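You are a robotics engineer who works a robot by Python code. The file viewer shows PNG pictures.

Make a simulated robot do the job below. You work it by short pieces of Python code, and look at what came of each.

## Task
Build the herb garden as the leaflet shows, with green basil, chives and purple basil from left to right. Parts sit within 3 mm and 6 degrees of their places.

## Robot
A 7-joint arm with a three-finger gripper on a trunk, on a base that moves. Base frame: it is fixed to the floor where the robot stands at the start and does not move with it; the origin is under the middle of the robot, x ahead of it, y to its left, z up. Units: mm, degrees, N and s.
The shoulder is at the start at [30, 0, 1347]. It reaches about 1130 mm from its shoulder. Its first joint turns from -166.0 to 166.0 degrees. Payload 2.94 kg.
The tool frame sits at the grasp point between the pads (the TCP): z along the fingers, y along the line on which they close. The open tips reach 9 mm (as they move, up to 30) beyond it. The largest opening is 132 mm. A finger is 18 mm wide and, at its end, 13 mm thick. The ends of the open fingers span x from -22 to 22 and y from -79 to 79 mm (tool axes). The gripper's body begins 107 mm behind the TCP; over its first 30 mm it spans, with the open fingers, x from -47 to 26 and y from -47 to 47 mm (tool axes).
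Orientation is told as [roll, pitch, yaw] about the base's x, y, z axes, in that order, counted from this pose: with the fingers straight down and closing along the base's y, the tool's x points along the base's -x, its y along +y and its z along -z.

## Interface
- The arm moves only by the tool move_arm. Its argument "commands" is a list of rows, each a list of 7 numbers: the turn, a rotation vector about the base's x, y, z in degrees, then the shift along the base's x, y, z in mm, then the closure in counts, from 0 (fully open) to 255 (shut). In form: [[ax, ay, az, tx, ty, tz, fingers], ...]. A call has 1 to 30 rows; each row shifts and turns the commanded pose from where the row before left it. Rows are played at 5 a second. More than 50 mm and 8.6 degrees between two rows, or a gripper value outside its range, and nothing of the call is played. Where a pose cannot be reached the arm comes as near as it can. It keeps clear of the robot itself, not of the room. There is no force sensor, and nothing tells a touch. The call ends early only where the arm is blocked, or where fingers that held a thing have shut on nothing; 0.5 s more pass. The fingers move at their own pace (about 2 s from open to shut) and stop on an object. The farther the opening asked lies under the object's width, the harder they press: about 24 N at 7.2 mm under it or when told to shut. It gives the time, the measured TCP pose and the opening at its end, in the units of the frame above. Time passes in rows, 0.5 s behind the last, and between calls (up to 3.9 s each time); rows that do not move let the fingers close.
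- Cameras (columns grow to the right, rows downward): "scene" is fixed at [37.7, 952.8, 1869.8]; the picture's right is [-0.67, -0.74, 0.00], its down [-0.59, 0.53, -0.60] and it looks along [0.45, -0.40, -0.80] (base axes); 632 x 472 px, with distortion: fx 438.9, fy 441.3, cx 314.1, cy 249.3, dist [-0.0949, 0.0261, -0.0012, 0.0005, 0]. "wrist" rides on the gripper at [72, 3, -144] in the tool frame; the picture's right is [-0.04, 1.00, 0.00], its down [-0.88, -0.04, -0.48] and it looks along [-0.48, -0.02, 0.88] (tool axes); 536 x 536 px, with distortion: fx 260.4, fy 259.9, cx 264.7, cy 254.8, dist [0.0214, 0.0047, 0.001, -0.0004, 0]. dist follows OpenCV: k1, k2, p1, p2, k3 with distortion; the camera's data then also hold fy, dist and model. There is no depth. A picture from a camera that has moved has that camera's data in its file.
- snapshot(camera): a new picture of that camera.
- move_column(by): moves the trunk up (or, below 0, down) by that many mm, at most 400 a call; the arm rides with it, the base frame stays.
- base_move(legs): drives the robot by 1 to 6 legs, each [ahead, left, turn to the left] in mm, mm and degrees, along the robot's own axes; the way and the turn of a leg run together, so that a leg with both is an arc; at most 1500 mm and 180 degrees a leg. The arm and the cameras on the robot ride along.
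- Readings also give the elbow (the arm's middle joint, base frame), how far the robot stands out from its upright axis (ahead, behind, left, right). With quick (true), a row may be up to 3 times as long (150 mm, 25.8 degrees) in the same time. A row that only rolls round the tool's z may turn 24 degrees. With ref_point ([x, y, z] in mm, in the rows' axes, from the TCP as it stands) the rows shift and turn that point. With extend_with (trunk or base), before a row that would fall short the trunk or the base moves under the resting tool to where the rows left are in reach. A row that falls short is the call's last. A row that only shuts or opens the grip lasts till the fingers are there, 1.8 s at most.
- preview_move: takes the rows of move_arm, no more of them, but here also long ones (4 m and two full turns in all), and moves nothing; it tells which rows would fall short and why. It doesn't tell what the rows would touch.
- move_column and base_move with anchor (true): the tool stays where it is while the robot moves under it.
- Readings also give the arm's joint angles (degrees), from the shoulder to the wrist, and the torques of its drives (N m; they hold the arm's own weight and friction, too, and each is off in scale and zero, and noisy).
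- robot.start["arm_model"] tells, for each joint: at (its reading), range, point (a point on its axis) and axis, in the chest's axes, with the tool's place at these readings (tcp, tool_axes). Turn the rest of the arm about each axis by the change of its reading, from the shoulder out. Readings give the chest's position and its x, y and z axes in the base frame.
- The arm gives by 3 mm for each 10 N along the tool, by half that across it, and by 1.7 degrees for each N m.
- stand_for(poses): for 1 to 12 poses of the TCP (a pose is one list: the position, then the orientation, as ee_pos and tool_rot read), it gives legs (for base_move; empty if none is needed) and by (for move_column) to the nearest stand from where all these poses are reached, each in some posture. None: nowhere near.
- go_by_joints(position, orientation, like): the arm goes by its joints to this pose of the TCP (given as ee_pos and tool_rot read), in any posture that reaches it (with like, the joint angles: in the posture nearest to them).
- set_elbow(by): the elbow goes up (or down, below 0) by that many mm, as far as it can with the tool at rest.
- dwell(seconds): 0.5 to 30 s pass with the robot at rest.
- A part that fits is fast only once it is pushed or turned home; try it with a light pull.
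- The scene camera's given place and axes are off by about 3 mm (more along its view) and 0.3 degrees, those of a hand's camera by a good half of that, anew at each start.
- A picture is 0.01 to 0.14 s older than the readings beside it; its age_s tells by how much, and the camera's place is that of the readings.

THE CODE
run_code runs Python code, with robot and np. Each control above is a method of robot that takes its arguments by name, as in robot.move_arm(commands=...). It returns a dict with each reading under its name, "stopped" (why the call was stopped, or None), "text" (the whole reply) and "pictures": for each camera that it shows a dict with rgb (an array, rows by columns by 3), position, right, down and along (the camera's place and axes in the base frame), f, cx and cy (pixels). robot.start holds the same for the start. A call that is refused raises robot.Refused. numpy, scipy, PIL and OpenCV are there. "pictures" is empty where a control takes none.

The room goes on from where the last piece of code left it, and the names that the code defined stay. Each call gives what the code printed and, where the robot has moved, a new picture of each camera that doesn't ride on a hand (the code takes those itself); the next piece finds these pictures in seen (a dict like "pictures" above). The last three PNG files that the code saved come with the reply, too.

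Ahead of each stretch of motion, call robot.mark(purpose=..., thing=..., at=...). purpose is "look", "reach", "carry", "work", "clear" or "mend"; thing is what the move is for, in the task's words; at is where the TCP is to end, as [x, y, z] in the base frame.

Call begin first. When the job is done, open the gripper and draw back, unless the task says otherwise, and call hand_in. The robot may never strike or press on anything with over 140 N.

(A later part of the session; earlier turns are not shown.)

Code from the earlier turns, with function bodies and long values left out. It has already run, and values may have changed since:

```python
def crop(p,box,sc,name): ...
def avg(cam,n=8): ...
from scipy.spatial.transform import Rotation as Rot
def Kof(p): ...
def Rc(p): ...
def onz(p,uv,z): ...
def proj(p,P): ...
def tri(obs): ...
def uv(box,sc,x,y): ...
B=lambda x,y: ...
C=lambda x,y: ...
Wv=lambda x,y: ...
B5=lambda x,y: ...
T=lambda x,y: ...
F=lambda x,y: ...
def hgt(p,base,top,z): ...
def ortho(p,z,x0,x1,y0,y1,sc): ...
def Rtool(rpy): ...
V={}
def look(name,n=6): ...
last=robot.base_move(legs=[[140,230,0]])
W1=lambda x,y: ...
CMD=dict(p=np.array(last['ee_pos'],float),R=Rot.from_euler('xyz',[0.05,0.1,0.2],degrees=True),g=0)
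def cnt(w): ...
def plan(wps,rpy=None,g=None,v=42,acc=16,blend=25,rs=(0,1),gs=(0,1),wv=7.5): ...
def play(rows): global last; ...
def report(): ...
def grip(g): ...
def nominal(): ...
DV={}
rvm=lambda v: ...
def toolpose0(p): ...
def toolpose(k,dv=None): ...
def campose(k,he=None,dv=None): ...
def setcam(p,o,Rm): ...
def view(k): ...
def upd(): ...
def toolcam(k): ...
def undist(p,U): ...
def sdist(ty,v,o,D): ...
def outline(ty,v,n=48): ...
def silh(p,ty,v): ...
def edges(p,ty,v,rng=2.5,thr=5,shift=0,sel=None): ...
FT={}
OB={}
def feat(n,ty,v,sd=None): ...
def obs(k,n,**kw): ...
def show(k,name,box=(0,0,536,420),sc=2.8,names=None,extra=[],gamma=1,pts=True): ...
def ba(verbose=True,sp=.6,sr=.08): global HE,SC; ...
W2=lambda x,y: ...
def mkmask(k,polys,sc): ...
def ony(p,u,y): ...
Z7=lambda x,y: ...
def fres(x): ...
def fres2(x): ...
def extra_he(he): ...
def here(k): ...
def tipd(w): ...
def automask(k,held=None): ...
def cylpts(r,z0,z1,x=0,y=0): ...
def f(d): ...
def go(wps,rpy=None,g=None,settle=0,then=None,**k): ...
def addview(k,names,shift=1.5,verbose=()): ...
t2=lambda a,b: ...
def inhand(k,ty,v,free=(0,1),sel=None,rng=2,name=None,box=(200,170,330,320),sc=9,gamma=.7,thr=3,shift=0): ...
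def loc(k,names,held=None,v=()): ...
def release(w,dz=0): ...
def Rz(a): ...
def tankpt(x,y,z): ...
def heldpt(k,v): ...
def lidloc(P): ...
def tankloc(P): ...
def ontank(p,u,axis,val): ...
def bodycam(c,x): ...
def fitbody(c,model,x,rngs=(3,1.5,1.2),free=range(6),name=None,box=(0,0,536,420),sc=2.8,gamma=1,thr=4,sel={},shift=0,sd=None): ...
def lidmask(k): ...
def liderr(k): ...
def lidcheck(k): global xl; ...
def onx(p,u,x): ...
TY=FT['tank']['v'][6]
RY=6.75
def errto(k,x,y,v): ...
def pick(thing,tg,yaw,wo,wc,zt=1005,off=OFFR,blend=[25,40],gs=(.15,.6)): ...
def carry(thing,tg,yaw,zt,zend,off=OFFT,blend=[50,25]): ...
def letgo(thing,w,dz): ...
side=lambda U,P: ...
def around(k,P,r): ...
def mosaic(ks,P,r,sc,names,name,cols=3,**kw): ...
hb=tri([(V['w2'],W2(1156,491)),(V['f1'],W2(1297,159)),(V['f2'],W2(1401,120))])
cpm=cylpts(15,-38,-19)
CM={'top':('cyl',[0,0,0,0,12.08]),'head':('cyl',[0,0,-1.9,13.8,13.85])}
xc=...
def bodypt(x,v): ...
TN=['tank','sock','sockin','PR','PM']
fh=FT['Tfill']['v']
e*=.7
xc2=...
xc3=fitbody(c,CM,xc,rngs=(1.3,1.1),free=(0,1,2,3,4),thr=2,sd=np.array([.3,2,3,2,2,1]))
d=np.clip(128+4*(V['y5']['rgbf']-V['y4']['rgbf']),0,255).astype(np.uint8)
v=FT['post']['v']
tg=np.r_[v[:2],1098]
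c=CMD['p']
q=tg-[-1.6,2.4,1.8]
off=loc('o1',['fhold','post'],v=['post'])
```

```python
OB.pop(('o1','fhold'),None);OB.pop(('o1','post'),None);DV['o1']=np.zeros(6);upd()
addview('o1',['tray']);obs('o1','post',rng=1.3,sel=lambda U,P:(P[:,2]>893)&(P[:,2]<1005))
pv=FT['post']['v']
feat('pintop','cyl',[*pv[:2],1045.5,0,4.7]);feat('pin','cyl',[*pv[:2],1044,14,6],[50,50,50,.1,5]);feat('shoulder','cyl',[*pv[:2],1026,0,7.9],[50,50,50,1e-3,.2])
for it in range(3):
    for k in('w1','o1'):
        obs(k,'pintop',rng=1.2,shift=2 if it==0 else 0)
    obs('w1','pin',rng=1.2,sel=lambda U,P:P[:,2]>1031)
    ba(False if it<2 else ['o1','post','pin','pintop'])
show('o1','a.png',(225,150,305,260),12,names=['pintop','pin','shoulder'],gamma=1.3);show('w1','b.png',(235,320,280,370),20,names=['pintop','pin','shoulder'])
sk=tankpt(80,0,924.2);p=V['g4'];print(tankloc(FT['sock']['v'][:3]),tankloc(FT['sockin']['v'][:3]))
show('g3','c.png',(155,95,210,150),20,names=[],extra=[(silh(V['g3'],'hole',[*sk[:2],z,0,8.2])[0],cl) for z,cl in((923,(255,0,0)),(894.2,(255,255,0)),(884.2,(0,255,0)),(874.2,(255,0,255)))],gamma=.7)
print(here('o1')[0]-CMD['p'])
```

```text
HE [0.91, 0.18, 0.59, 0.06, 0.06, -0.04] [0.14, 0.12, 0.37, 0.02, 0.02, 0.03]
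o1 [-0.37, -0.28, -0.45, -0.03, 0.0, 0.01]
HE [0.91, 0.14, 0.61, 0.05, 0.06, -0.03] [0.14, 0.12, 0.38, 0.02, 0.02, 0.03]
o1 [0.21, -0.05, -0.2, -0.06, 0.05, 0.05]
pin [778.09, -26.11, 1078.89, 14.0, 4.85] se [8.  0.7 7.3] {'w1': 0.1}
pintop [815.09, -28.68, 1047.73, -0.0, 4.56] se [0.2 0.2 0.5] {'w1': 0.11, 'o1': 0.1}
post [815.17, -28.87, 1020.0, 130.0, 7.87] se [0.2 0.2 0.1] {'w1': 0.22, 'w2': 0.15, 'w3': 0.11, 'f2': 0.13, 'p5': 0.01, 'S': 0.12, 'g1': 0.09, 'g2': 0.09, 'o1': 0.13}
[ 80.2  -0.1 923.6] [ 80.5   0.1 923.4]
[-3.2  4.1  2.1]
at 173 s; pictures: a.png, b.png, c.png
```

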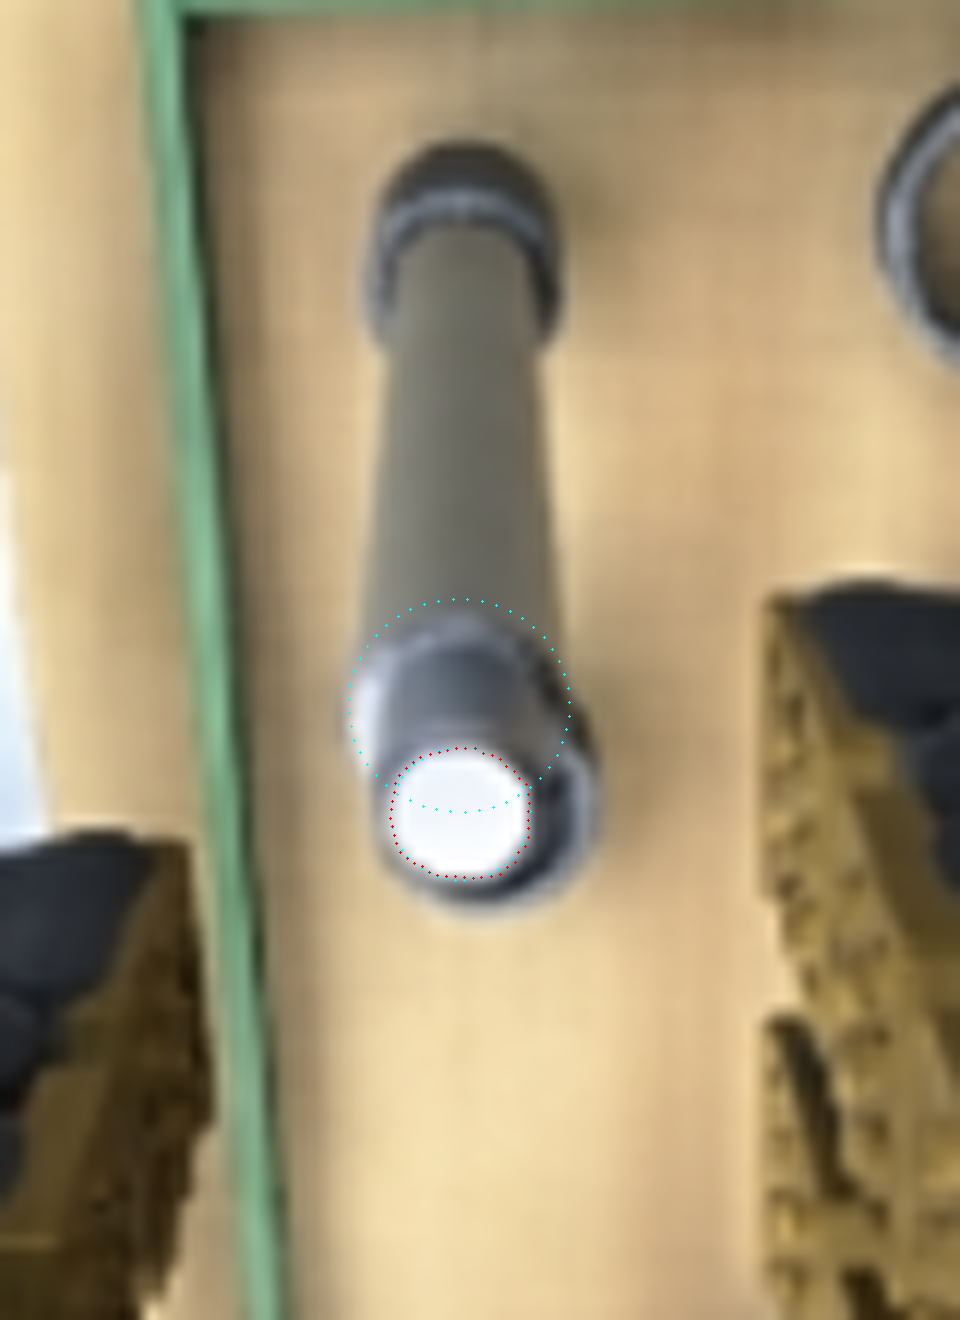

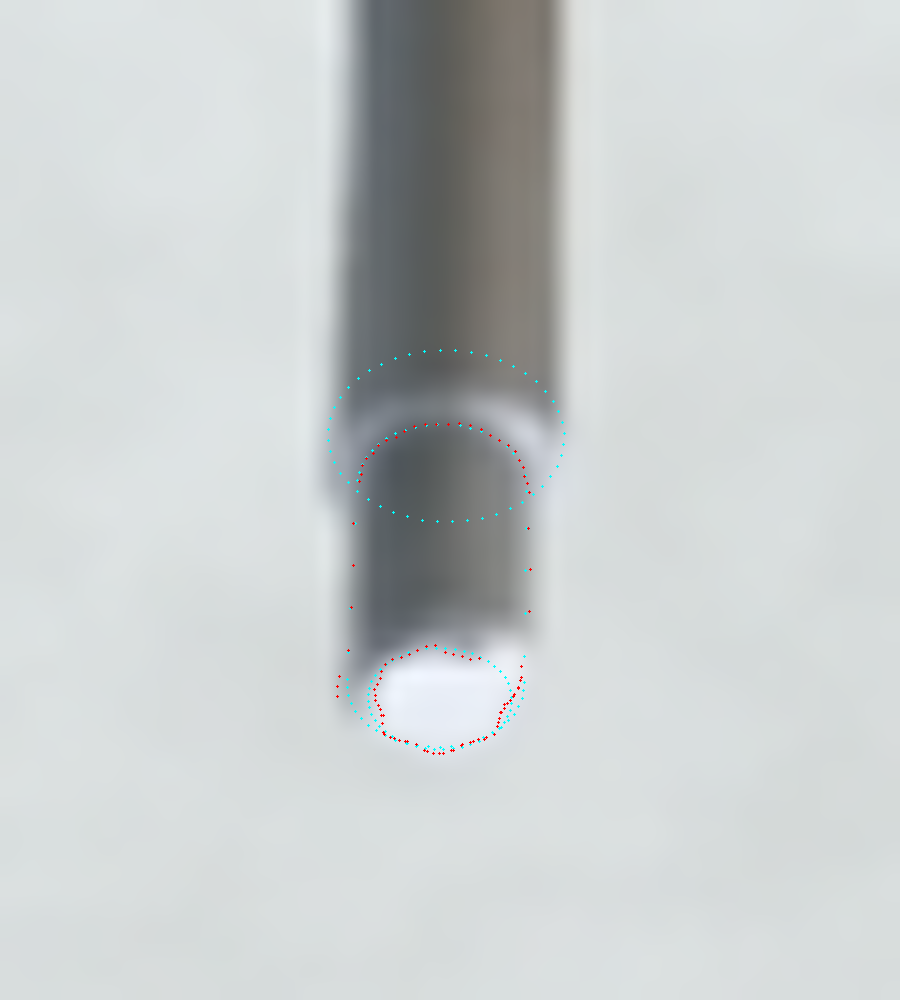

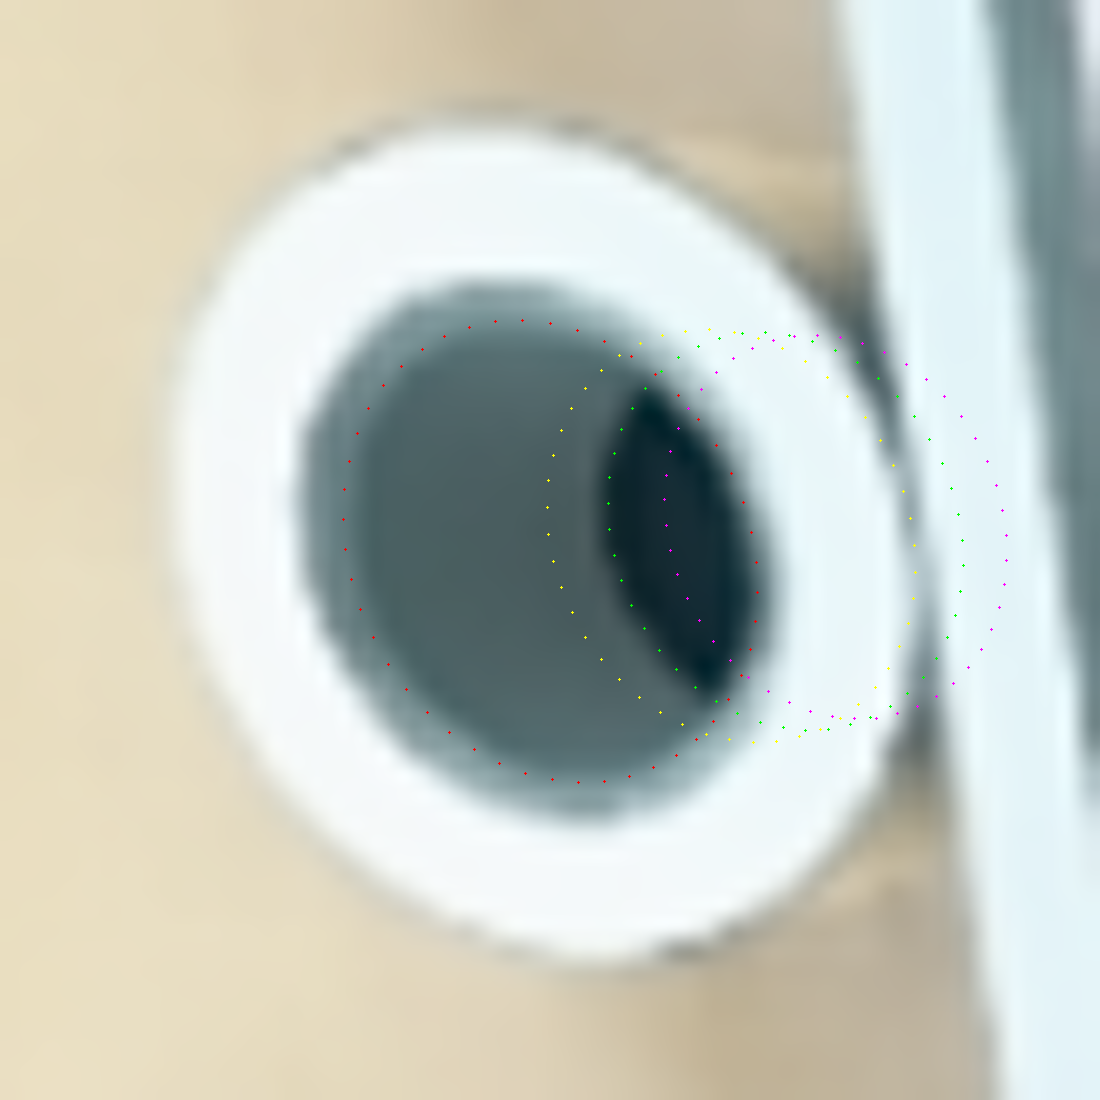

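```python
OB.pop(('w1','pin'),None);FT.pop('pin')
pv=FT['post']['v'];tg=np.r_[pv[:2],975]-Rz(RY+90)@[0,.5,0]
go([tg-[-2.6,3.4,2]],v=22,acc=7,settle=2)
look('o2');upd();automask('o2');addview('o2',['tray'])
for it in range(2):
    obs('o2','post',rng=2,sel=lambda U,P:(P[:,2]>893)&(P[:,2]<1018));ba(False)
off=here('o2')[0]-CMD['p'];e=(tg-here('o2')[0])[:2];print(here('o2'),off,e)
e=e if np.linalg.norm(e)>.5 else e*0
play([[0,0,0,float(e[0]),float(e[1]),0,255]]);CMD['p']=CMD['p']+[*e,0];CMD['g']=255;report()
if last['width']>17: grip(255)
look('o3');upd();automask('o3',cylpts(9,-130,75));addview('o3',['tray']);print(here('o3'))
show('o3','a.png',names=['post','tray','pintop'])
```

```text
t 174.8 cmd [818.3 -32.2 973. ] ee-cmd [-2.   4.2  3.8] rot [0.1, 0.1, 97.1] w 33.2 g 191 tq [1.86, -38.11, -20.92, -11.1, 0.34, -0.12, -0.31]
HE [0.9, 0.15, 0.62, 0.05, 0.06, -0.04] [0.14, 0.12, 0.38, 0.02, 0.02, 0.03]
o2 [-0.91, -0.02, -0.12, 0.0, 0.04, -0.03]
(array([816.3, -28. , 975.9]), array([ 0.2,  0.1, 97.1])) [-1.9  4.2  2.9] [-0.7 -0.8]
t 175.7 cmd [817.6 -33.  973. ] ee-cmd [-2.8  2.9  3.8] rot [0.2, 0.0, 97.1] w 14.9 g 255 tq [1.82, -37.34, -20.32, -12.63, 0.33, 0.1, -0.15]
HE [0.87, 0.14, 0.65, 0.05, 0.06, -0.04] [0.14, 0.12, 0.38, 0.02, 0.02, 0.03]
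o3 [-0.9, 0.53, -0.37, 0.01, 0.02, -0.03]
(array([814.6, -29.4, 976.2]), array([ 0.2,  0. , 97.1]))
at 176 s; pictures: scene, a.png
```

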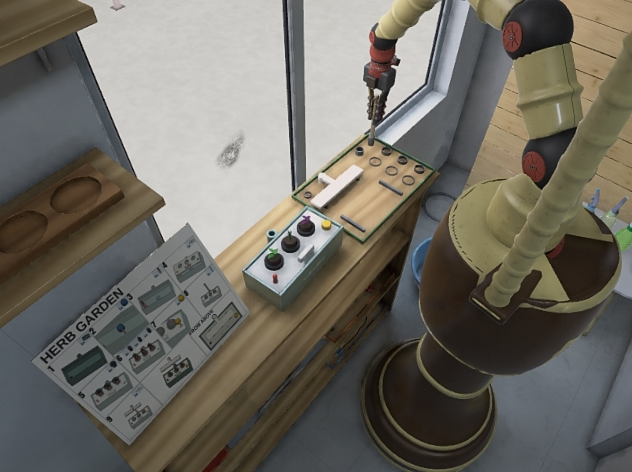

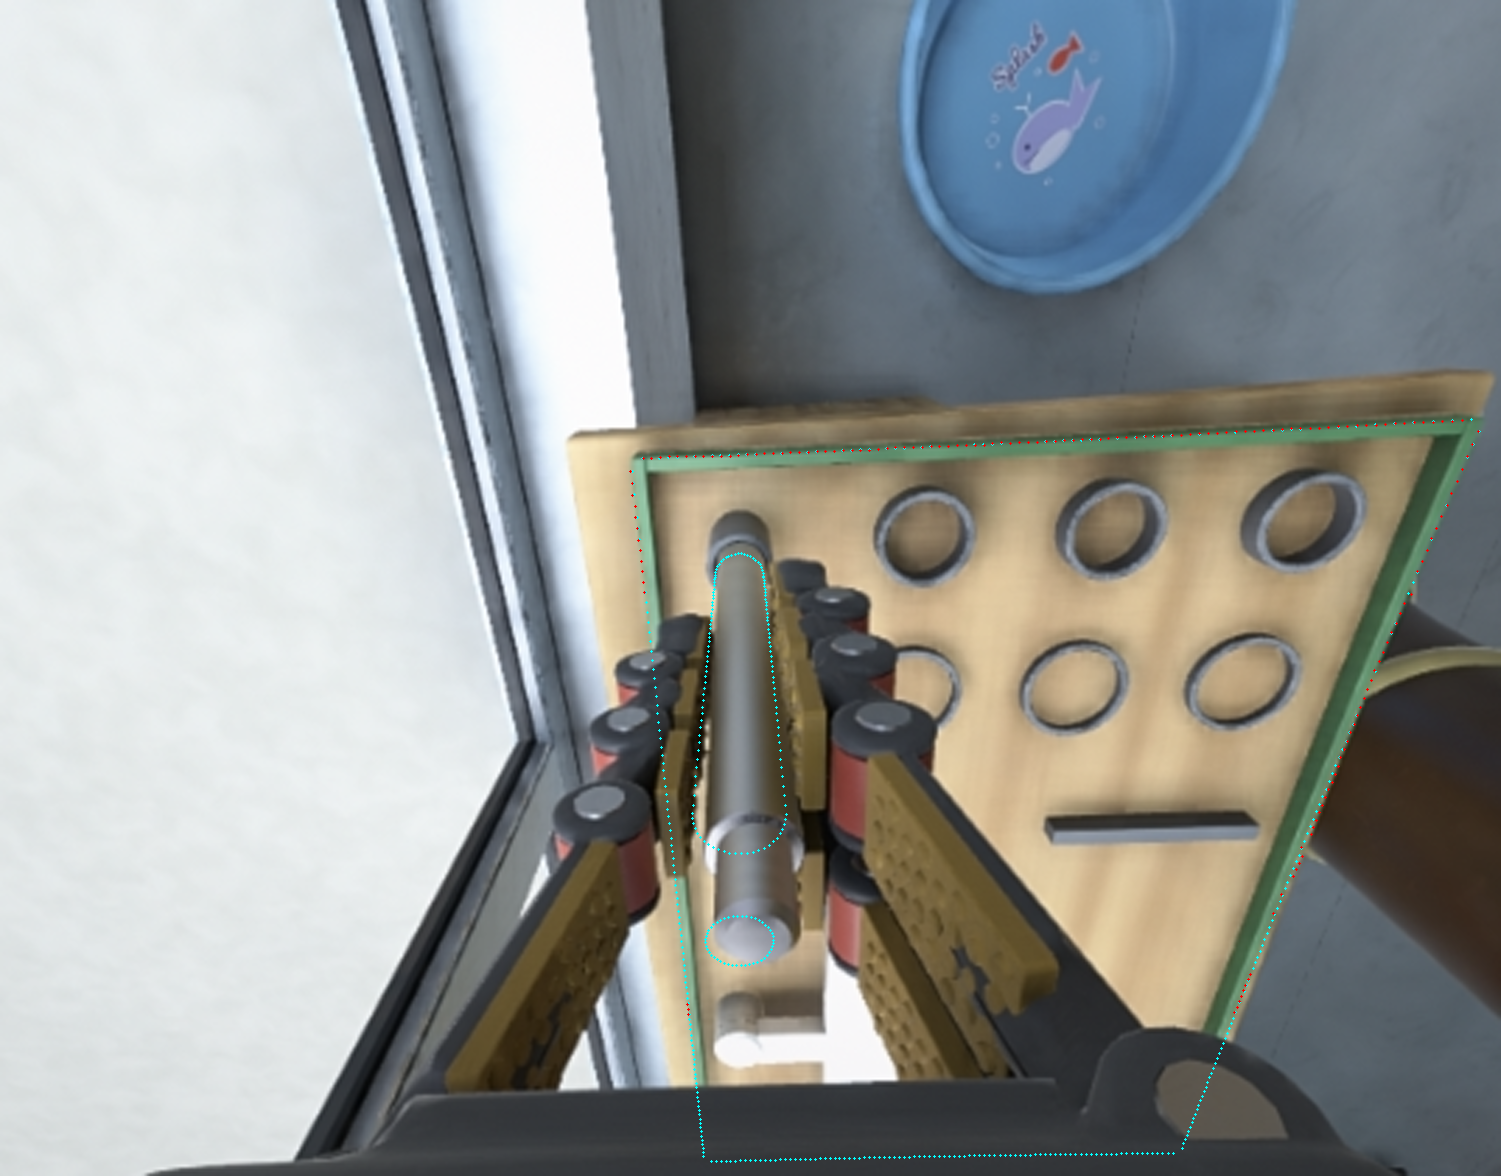

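```python
carry('post',tankpt(80.1,0,1063),TY+90,1085,1015,off=np.array([-1.5,2.8,2.5]),blend=[50,20])
pom=cylpts(9,-130,75)
TN=['tank','PR','PM','PL']
off=loc('o4',TN,pom)
PMod={'shaft':('cyl',[0,0,184,184,7.9]),'top':('cyl',[0,0,201.7,0,4.56]),'pin':('cyl',[0,0,200.3,15,6])}
psel={'shaft':lambda U,P:(P[:,2]<180),'pin':lambda U,P:P[:,2]>188}
c=toolcam('o4');c.pop('mask')
xp=fitbody(c,PMod,[0,-.5,-130.2,-.6,0,0],rngs=(2,1.3,1.1),free=(0,1,3,4),sel=psel,name='b.png',box=(225,170,305,360),sc=7)
print(tankloc(heldpt('o4',xp[:3])),tankloc(heldpt('o4',bodypt(xp,[0,0,200]))))
show('o4','a.png',names=TN+['sock','sockin']);show('o4','c.png',(235,170,295,230),18,names=['sock','sockin'])
```

```text
t 181.2 cmd [ 682.9  521.5 1060.5] ee-cmd [-3.5  3.1  2. ] rot [0.1, 0.0, 101.2] w 14.3 g 255 tq [1.52, -29.83, -19.21, -11.3, 0.25, 0.1, -0.16]
HE [0.88, 0.13, 0.72, 0.05, 0.06, -0.04] [0.14, 0.12, 0.37, 0.02, 0.02, 0.03]
o4 [0.8, 0.13, 0.21, 0.05, 0.01, -0.03]
o4 true [680.61, 524.56, 1062.48] [0.05, 0.06, 101.29] off [-2.3  3.1  2. ]
body [0.44, -0.24, -130.2, -0.4, -0.1, 0.0] 203 0.21
[ 79.5   0.8 932.3] [  78.3    0.6 1132.3]
at 181 s; pictures: scene, b.png, a.png, c.png
```

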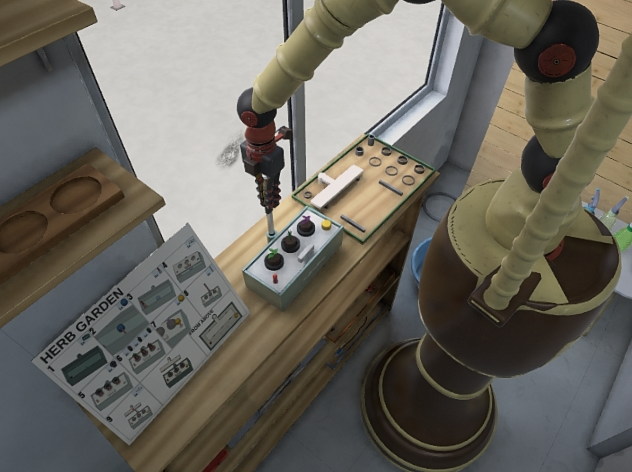

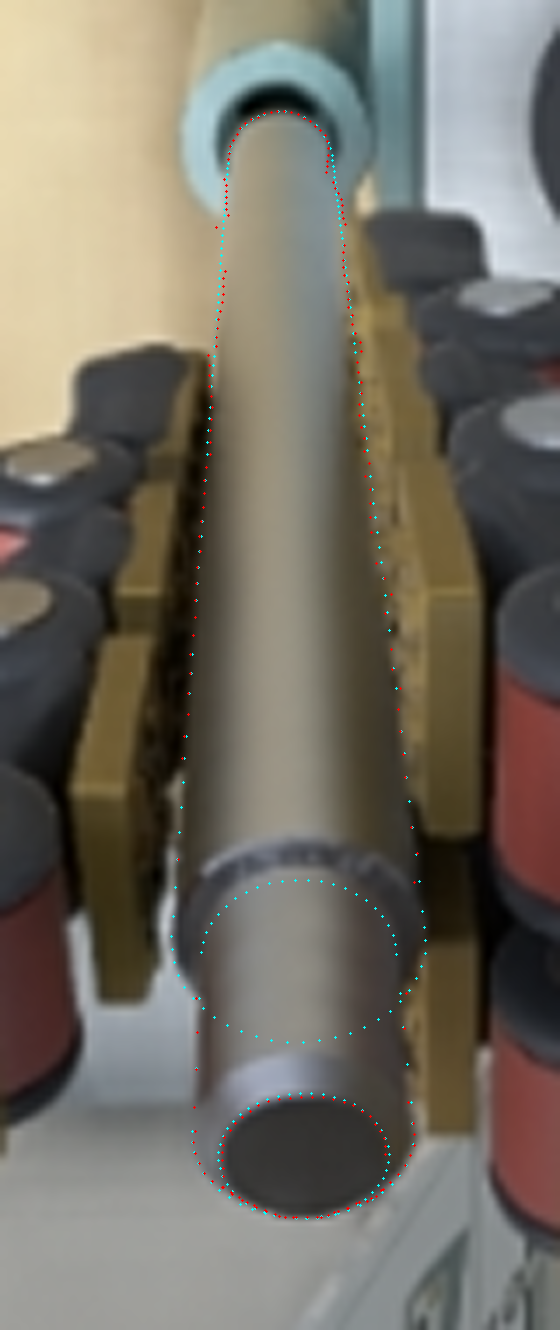

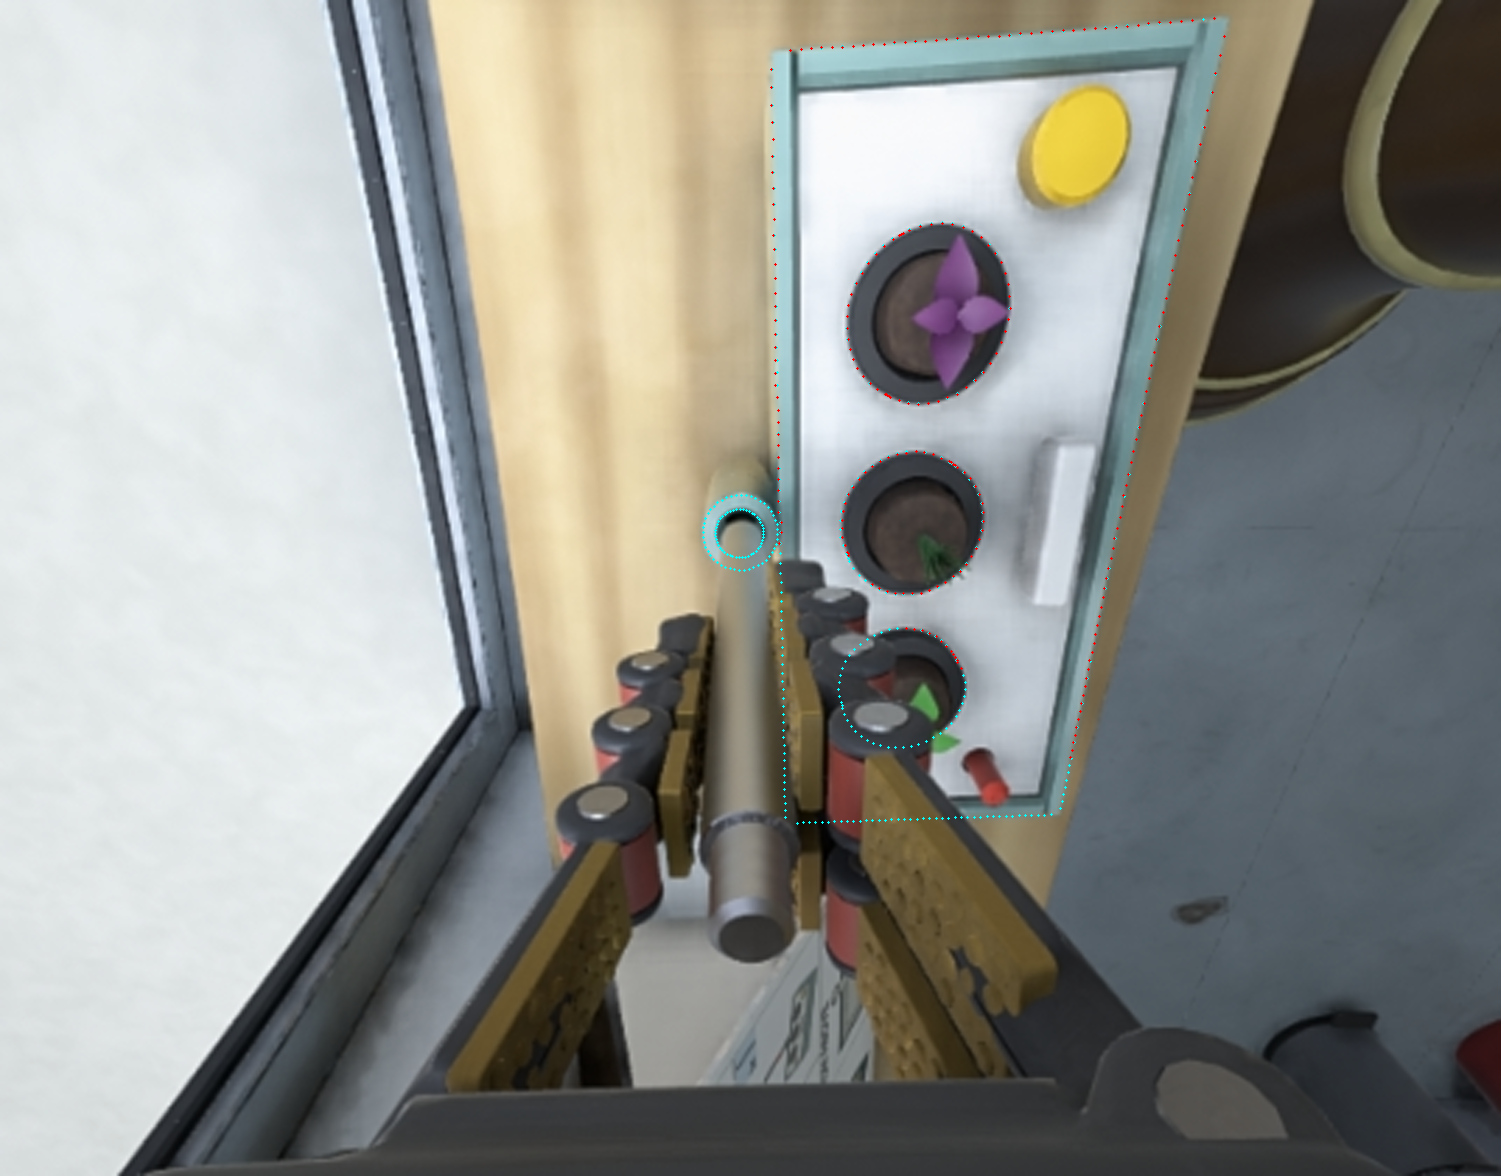

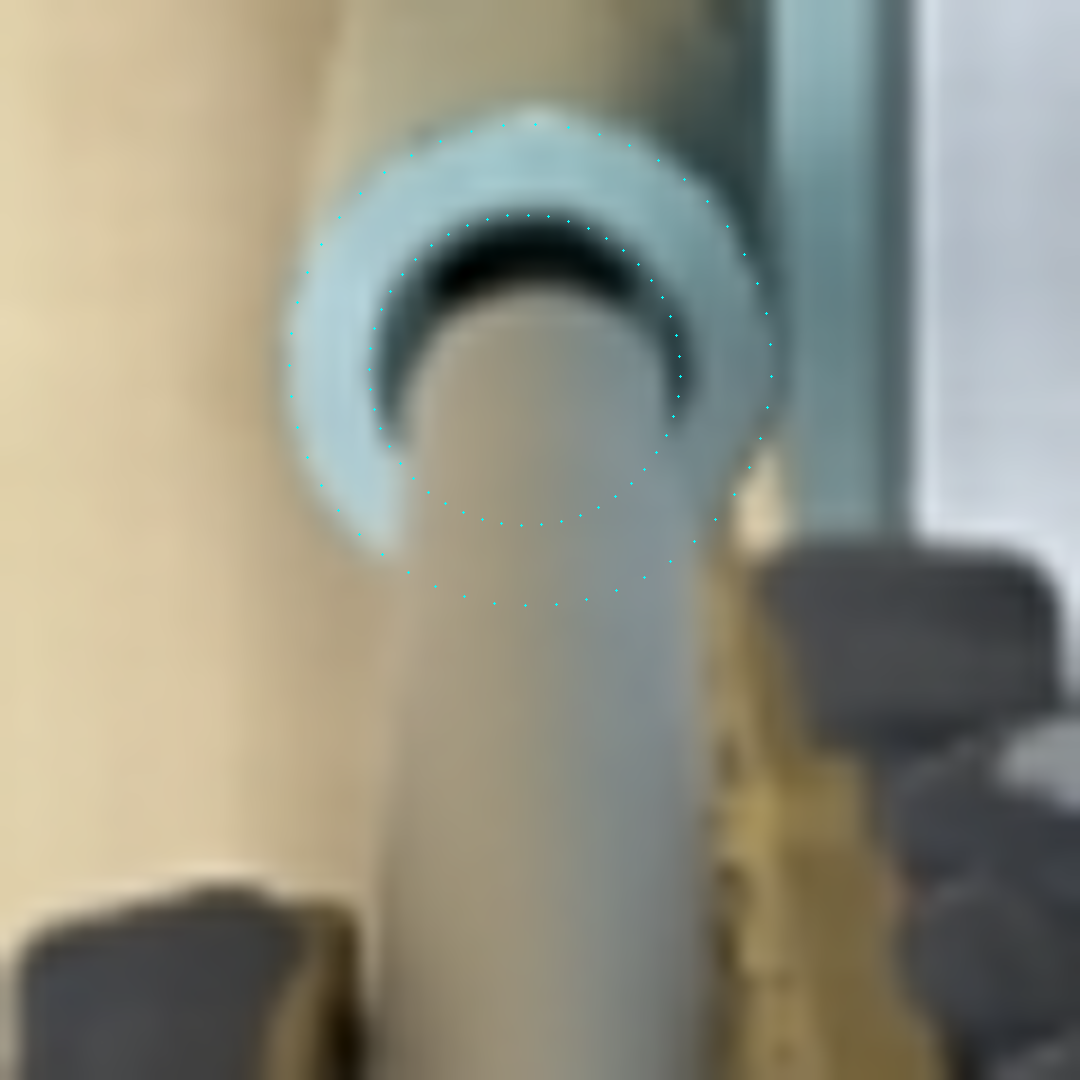

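```python
robot.mark(purpose='work',thing='post',at=[681.3,524.2,1015])
Rn=Rot.from_rotvec(Rz(TY)@[0,.33,0],degrees=True)*CMD['R'];e=Rz(TY)@[1.0,-.5,0];c=CMD['p']
go([c+e+[0,0,-3],c+e+[0,0,-22]],Rn,rs=(0,.2),v=4,acc=3,blend=1,settle=1)
def postcheck(k):
    global xp
    off=loc(k,TN,pom);c=toolcam(k);c.pop('mask')
    xp=fitbody(c,PMod,xp,rngs=(2,1.3,1.1),free=(0,1,2,3,4),sel={'shaft':lambda U,P:(P[:,2]<180)&(P[:,2]>45),'pin':psel['pin']},sd=np.array([.3,2,3,2,.15,1]))
    b=tankloc(heldpt(k,xp[:3]));print(b,tankloc(heldpt(k,bodypt(xp,[0,0,201.7]))));return off,b
off,b=postcheck('o5');k='o5'
if off[2]<4.5:
    go([CMD['p']+[0,0,885-4.5-b[2]+(off[2]-2.3)]],v=4,acc=3,settle=1)
    off,b=postcheck('o6');k='o6'
show(k,'a.png',names=TN+['sock','sockin'])
```

```text
t 183.2 cmd [ 684.   521.2 1038.5] ee-cmd [-1.9  3.   3.3] rot [0.4, 0.3, 101.3] w 14.3 g 255 tq [1.46, -30.63, -19.51, -11.02, 0.2, 0.01, -0.19]
HE [0.91, 0.13, 0.77, 0.05, 0.06, -0.04] [0.14, 0.12, 0.37, 0.02, 0.02, 0.03]
o5 [0.2, -0.51, -0.16, 0.03, 0.03, -0.01]
o5 true [682.38, 523.46, 1041.06] [0.4, 0.29, 101.31] off [-1.6  2.3  2.6]
body [0.41, -0.15, -131.44, -0.29, 0.14, 0.0] 158 0.2
[ 80.1  -1.3 909.6] [  80.5    0.3 1111.3]
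t 185.2 cmd [ 684.   521.2 1009.6] ee-cmd [-2.   1.9  6.5] rot [0.3, 0.1, 101.3] w 14.3 g 255 tq [1.86, -27.39, -15.55, -7.88, 0.49, -0.18, -0.23]
HE [0.91, 0.12, 0.83, 0.05, 0.05, -0.04] [0.14, 0.12, 0.36, 0.02, 0.02, 0.03]
o6 [0.3, 0.49, 0.02, 0.04, 0.02, -0.03]
o6 true [681.89, 523.74, 1015.66] [0.24, 0.05, 101.31] off [-2.1  2.6  6. ]
body [0.37, -0.18, -131.21, -0.32, 0.24, 0.0] 164 0.18
[ 80.1  -0.4 884.5] [  79.8    0.6 1086.1]
at 185 s; pictures: scene, a.png
```

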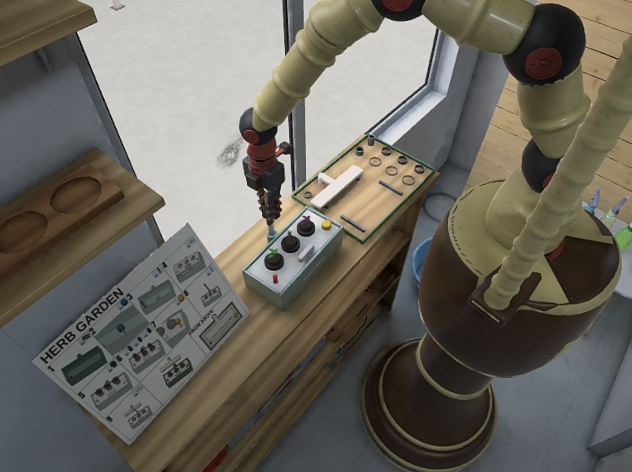

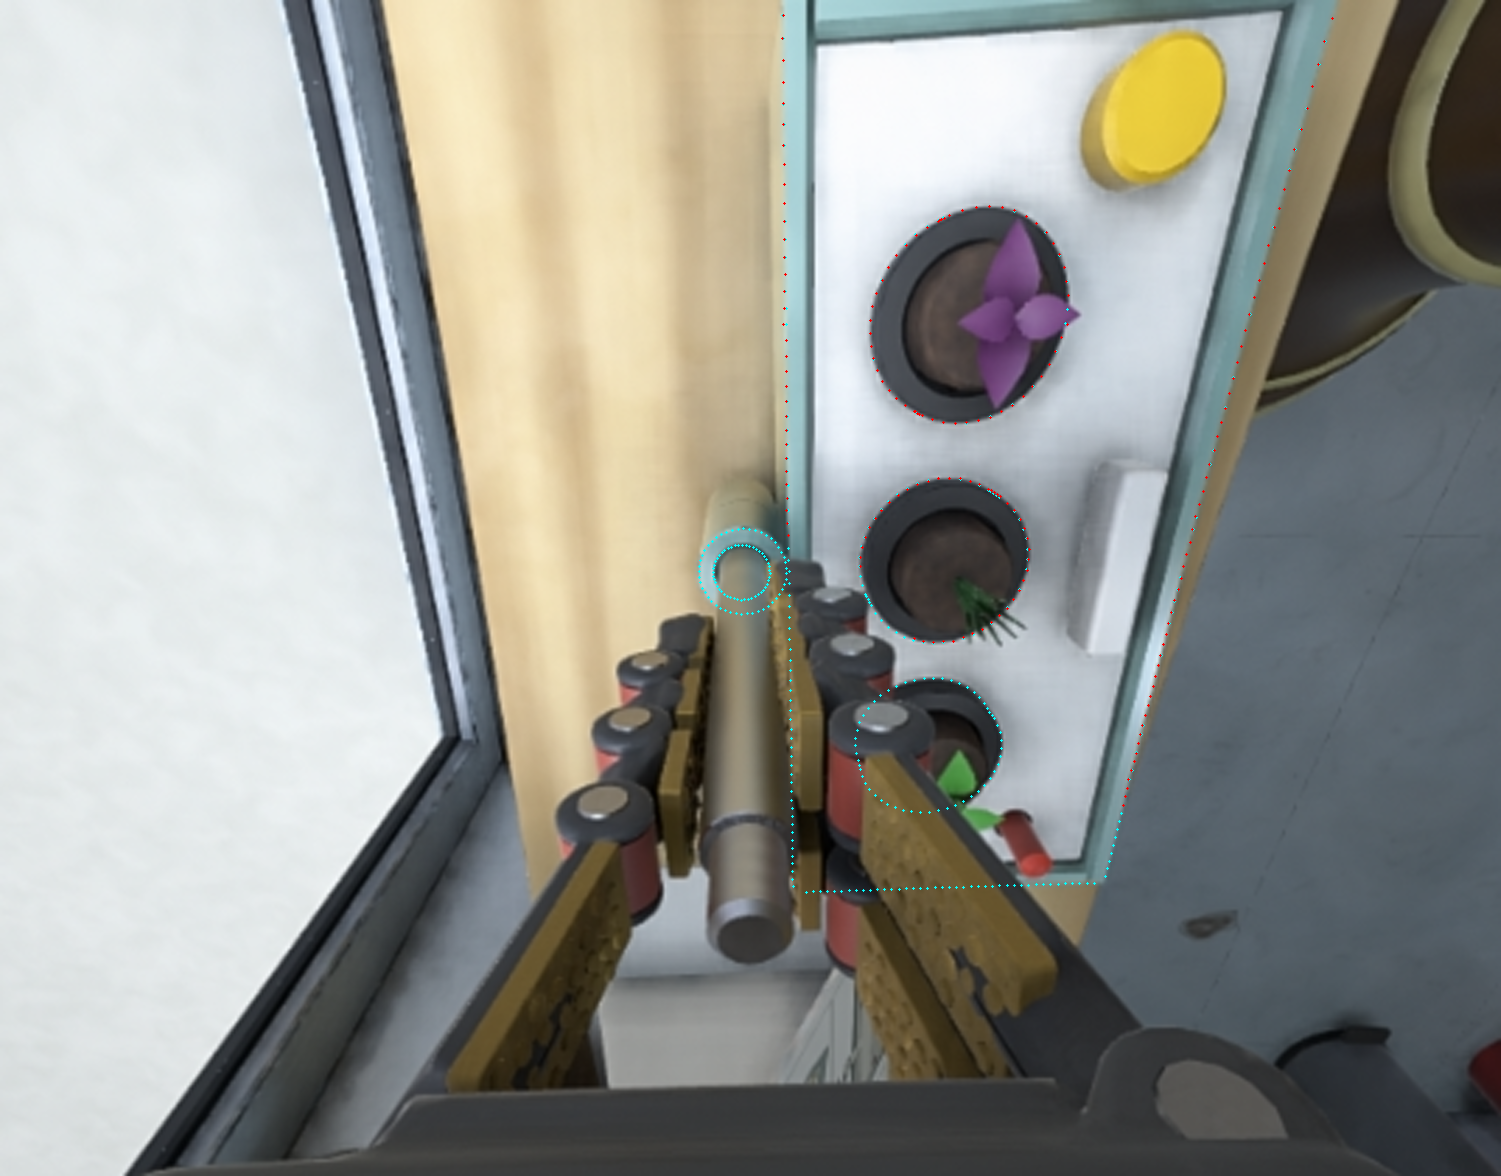

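```python
go([CMD['p']+[0,0,-3]],v=3,acc=3,settle=1)
off,b=postcheck('o7')
z=here('o7')[0][2]
go([np.r_[CMD['p'][:2],z+1.0-2.4]],v=3,acc=2,settle=2)
off,b=postcheck('o8')
d=np.clip(128+4*(V['o8']['rgbf']-V['o7']['rgbf']),0,255).astype(np.uint8);crop(d,(150,0,536,390),3,'a.png')
d=np.clip(128+4*(V['o7']['rgbf']-V['o6']['rgbf']),0,255).astype(np.uint8);crop(d,(150,0,536,390),3,'b.png')
# lamp geometry
hb0=hb[0]
feat('hubtop','cyl',[*hb0,0,11.5]);bc=hb0+Rz(RY)@[-66,0,-2]
a=tri([(V['f1'],W2(877,305)),(V['w3'],W2(715,455))])[0];b_=tri([(V['f1'],W2(795,180)),(V['w3'],W2(560,388))])[0];print(Rz(-RY)@(a-hb0),Rz(-RY)@(b_-hb0))
```

```text
t 185.9 cmd [ 684.   521.2 1006.6] ee-cmd [-1.9  2.   9.5] rot [0.4, 0.1, 101.2] w 14.3 g 255 tq [1.76, -23.43, -14.61, -9.41, 0.64, -0.75, -0.12]
HE [0.92, 0.12, 0.88, 0.05, 0.05, -0.04] [0.13, 0.12, 0.36, 0.02, 0.02, 0.03]
o7 [0.33, 0.43, 0.04, 0.05, 0.01, -0.01]
o7 true [682.02, 523.79, 1015.69] [0.3, 0.03, 101.28] off [-2.   2.6  9.1]
body [0.33, -0.31, -131.15, -0.38, 0.26, 0.0] 164 0.2
[ 80.2  -0.3 884.5] [  80.     0.7 1086.2]
t 187.4 cmd [ 684.   521.2 1014.3] ee-cmd [-2.   1.8  1.8] rot [0.4, 0.1, 101.2] w 14.3 g 255 tq [2.96, -33.64, -19.66, -9.71, 0.28, 0.23, -0.25]
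HE [0.93, 0.11, 0.91, 0.05, 0.04, -0.04] [0.13, 0.12, 0.36, 0.02, 0.02, 0.03]
o8 [0.33, 0.54, 0.01, 0.05, 0.01, 0.01]
o8 true [681.91, 523.68, 1015.66] [0.3, -0.01, 101.3] off [-2.1  2.5  1.4]
body [0.3, -0.39, -131.28, -0.42, 0.3, 0.0] 164 0.2
[ 80.2  -0.3 884.4] [  79.8    0.7 1086.1]
[ -43.7 -107.3   -5. ] [ -85.3 -108.    -4.8]
at 187 s; pictures: scene, a.png, b.png
```

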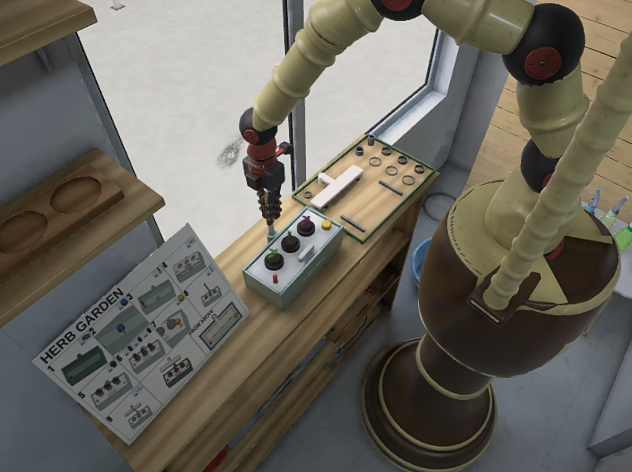

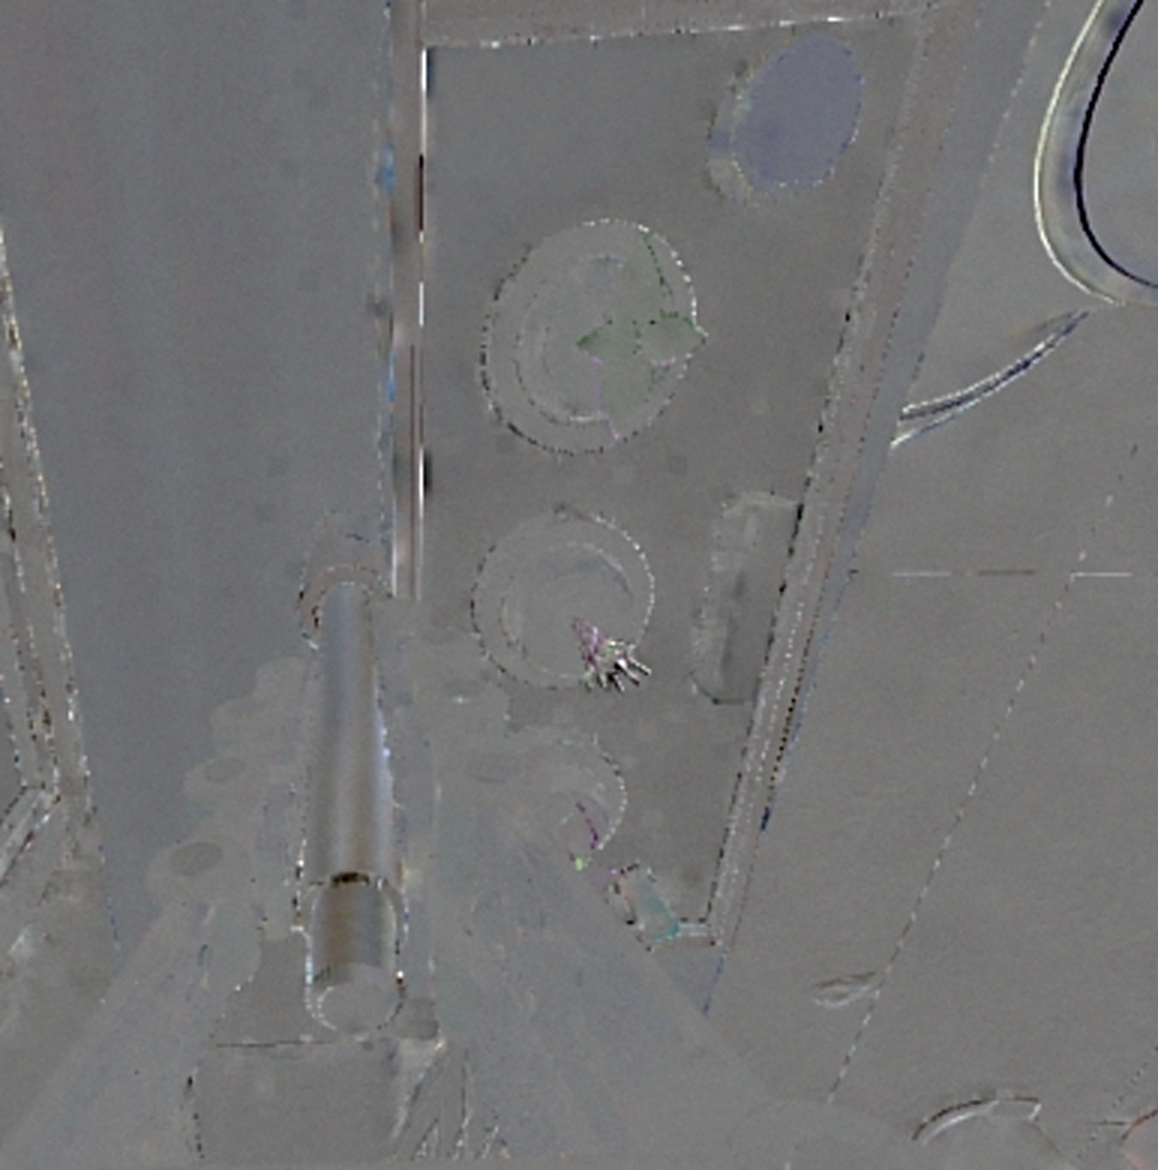

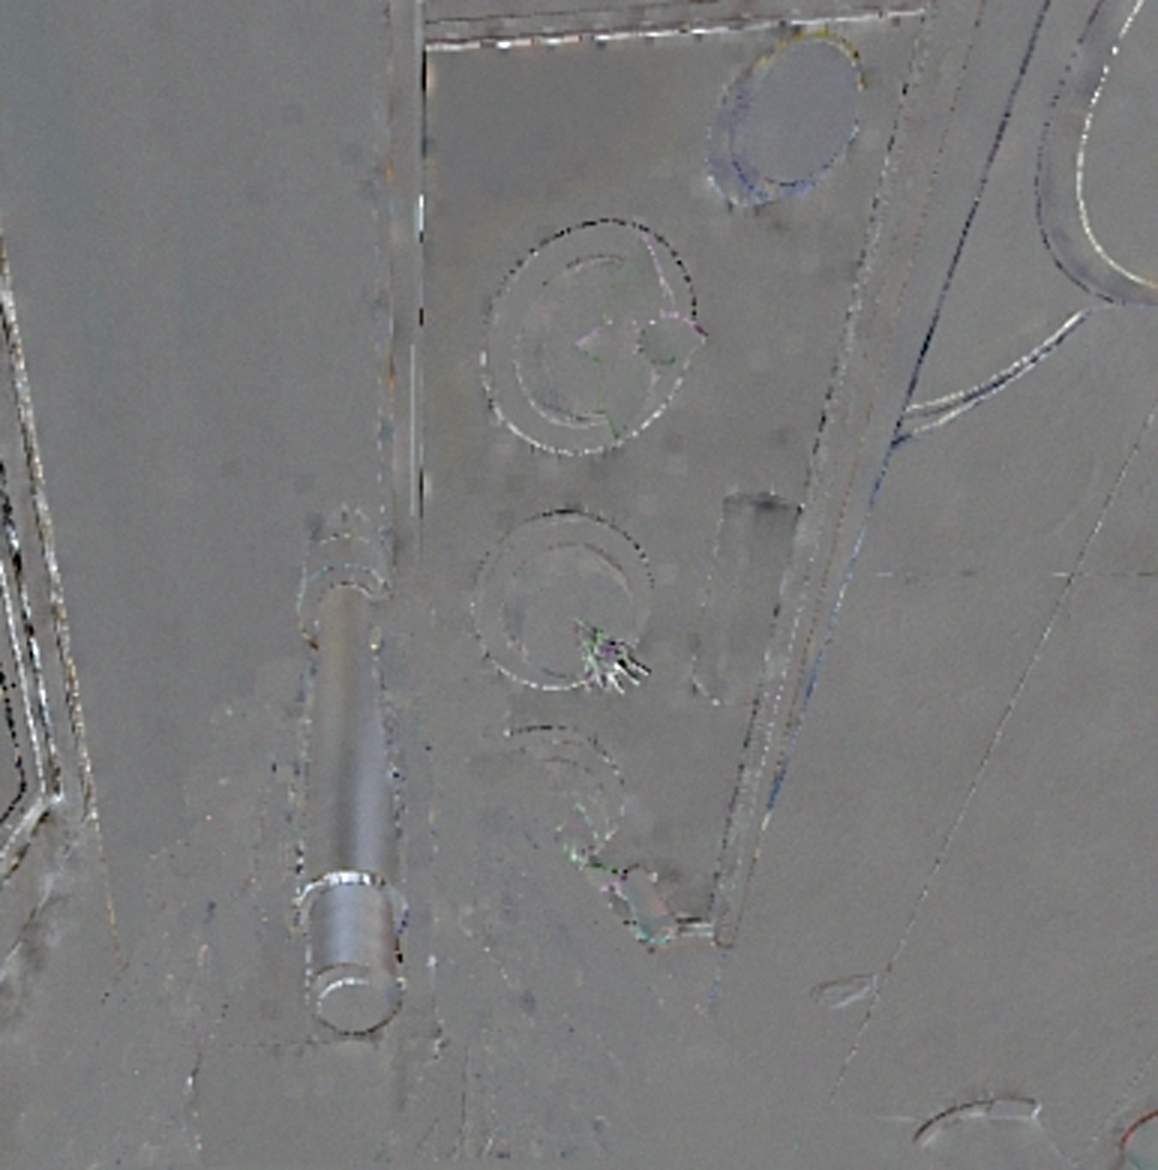

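```python
for k in('o7','o8','y5'):
    for key in [q for q in OB if q[0]==k]:OB.pop(key)
robot.mark(purpose='clear',thing='post',at=[682,524,1135])
release(38,0)
go([np.r_[CMD['p'][:2],1132]],[0,0,TY+90],v=35,acc=12,settle=1)
off=loc('o9',TN+['sock'])
c=view('o9');x0=np.r_[tankpt(80,0,884.4),0,0,0]
PM2={k:PMod[k] for k in('top',)}
xq=fitbody(c,PM2,x0,rngs=(2,1.3,1.1),free=(3,4),name='b.png',box=(225,150,305,260),sc=10,shift=2);print(tankloc(bodypt(xq,[0,0,201.7])))
bc=hb0+Rz(RY)@[-66,0,-3];feat('bar','box',[*bc,11,22,110,RY],[50,50,50,3,5,5,2])
ac=hb0+Rz(RY)@[-27,0,-2.5];feat('arm','box',[*ac,0,18,9,RY],[.1,50,50,1e-3,.1,5,.5])
feat('hub','cyl',[*hb0[:2],873.3,27,13],[50,50,50,3,5])
def lp(P):return (P-hb0)@Rz(RY)
for it in range(3):
    kw=dict(rng=2.5 if it==0 else 1.3)
    for k in('w1','w2','w3','w4','w5','f1','f2','l1','y3','u2'):obs(k,'bar',sel=lambda U,P:~((np.abs(lp(P)[:,1])<16)&(lp(P)[:,0]>-60)),**kw)
    for k in('w2','w3','f1','f2'):
        obs(k,'hubtop',rng=1.2);obs(k,'hub',sel=lambda U,P:lp(P)[:,0]>-8,**kw);obs(k,'arm',sel=lambda U,P:np.abs(lp(P)[:,1])>8,**kw)
    ba(False if it<2 else ['bar','arm','hub','hubtop'])
ln=['bar','arm','hub','hubtop'];print([Rz(-FT['bar']['v'][6])@(FT[n]['v'][:3]-FT['hubtop']['v'][:3]) for n in ln])
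show('w2','a.png',(280,10,536,215),6,names=ln);show('f2','c.png',(276,0,536,120),6,names=ln)
```

```text
t 188.6 cmd [ 684.   521.2 1014.3] ee-cmd [-3.3  2.7  3.1] rot [0.4, 0.1, 101.2] w 37.6 g 182 tq [1.27, -31.93, -19.13, -10.02, 0.37, -0.08, -0.22]
t 190.5 cmd [ 684.   521.2 1132. ] ee-cmd [-2.3  2.7  2.4] rot [0.2, 0.0, 101.3] w 37.6 g 182 tq [1.52, -30.36, -19.06, -11.78, 0.43, 0.03, -0.39]
HE [0.94, 0.12, 0.9, 0.05, 0.05, -0.04] [0.14, 0.12, 0.36, 0.02, 0.02, 0.03]
o9 [0.31, 0.03, -0.0, 0.01, 0.0, -0.03]
o9 true [681.93, 524.0, 1134.26] [0.2, -0.02, 101.29] off [-2.1  2.8  2.3]
body [681.25, 524.25, 884.4, 0.02, -0.0, 0.0] 44 0.1
[  80.    -0.1 1086.1]
HE [0.92, 0.1, 0.88, 0.05, 0.05, -0.05] [0.13, 0.12, 0.36, 0.02, 0.02, 0.02]
arm [767.39, 218.33, 889.27, 0.0, 18.0, 10.08, 6.78] se [0.1 0.9 2.9] {'w2': 0.08}
bar [729.55, 219.76, 869.99, 9.4, 21.82, 109.85, 6.75] se [0.1 0.1 0.4] {'w1': 0.1, 'w2': 0.1, 'w3': 0.1, 'w4': 0.11, 'w5': 0.1, 'f1': 0.09, 'f2': 0.1, 'l1': 0.1, 'y3': 0.11, 'u2': 0.1}
hub [795.01, 227.45, 870.36, 25.36, 13.07] se [0.2 0.3 0.6] {'w2': 0.12, 'w3': 0.13, 'f1': 0.13, 'f2': 0.12}
hubtop [794.65, 227.43, 873.3, -0.0, 11.56] se [0.2 0.3 0.7] {'w2': 0.34, 'f1': 0.38, 'f2': 0.37, 'w3': 0.37}
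[array([-65.5,   0. ,  -3.3]), array([-28.1,  -5.8,  16. ]), array([ 0.4, -0. , -2.9]), array([0., 0., 0.])]
at 191 s; pictures: scene, b.png, a.png, c.png
```

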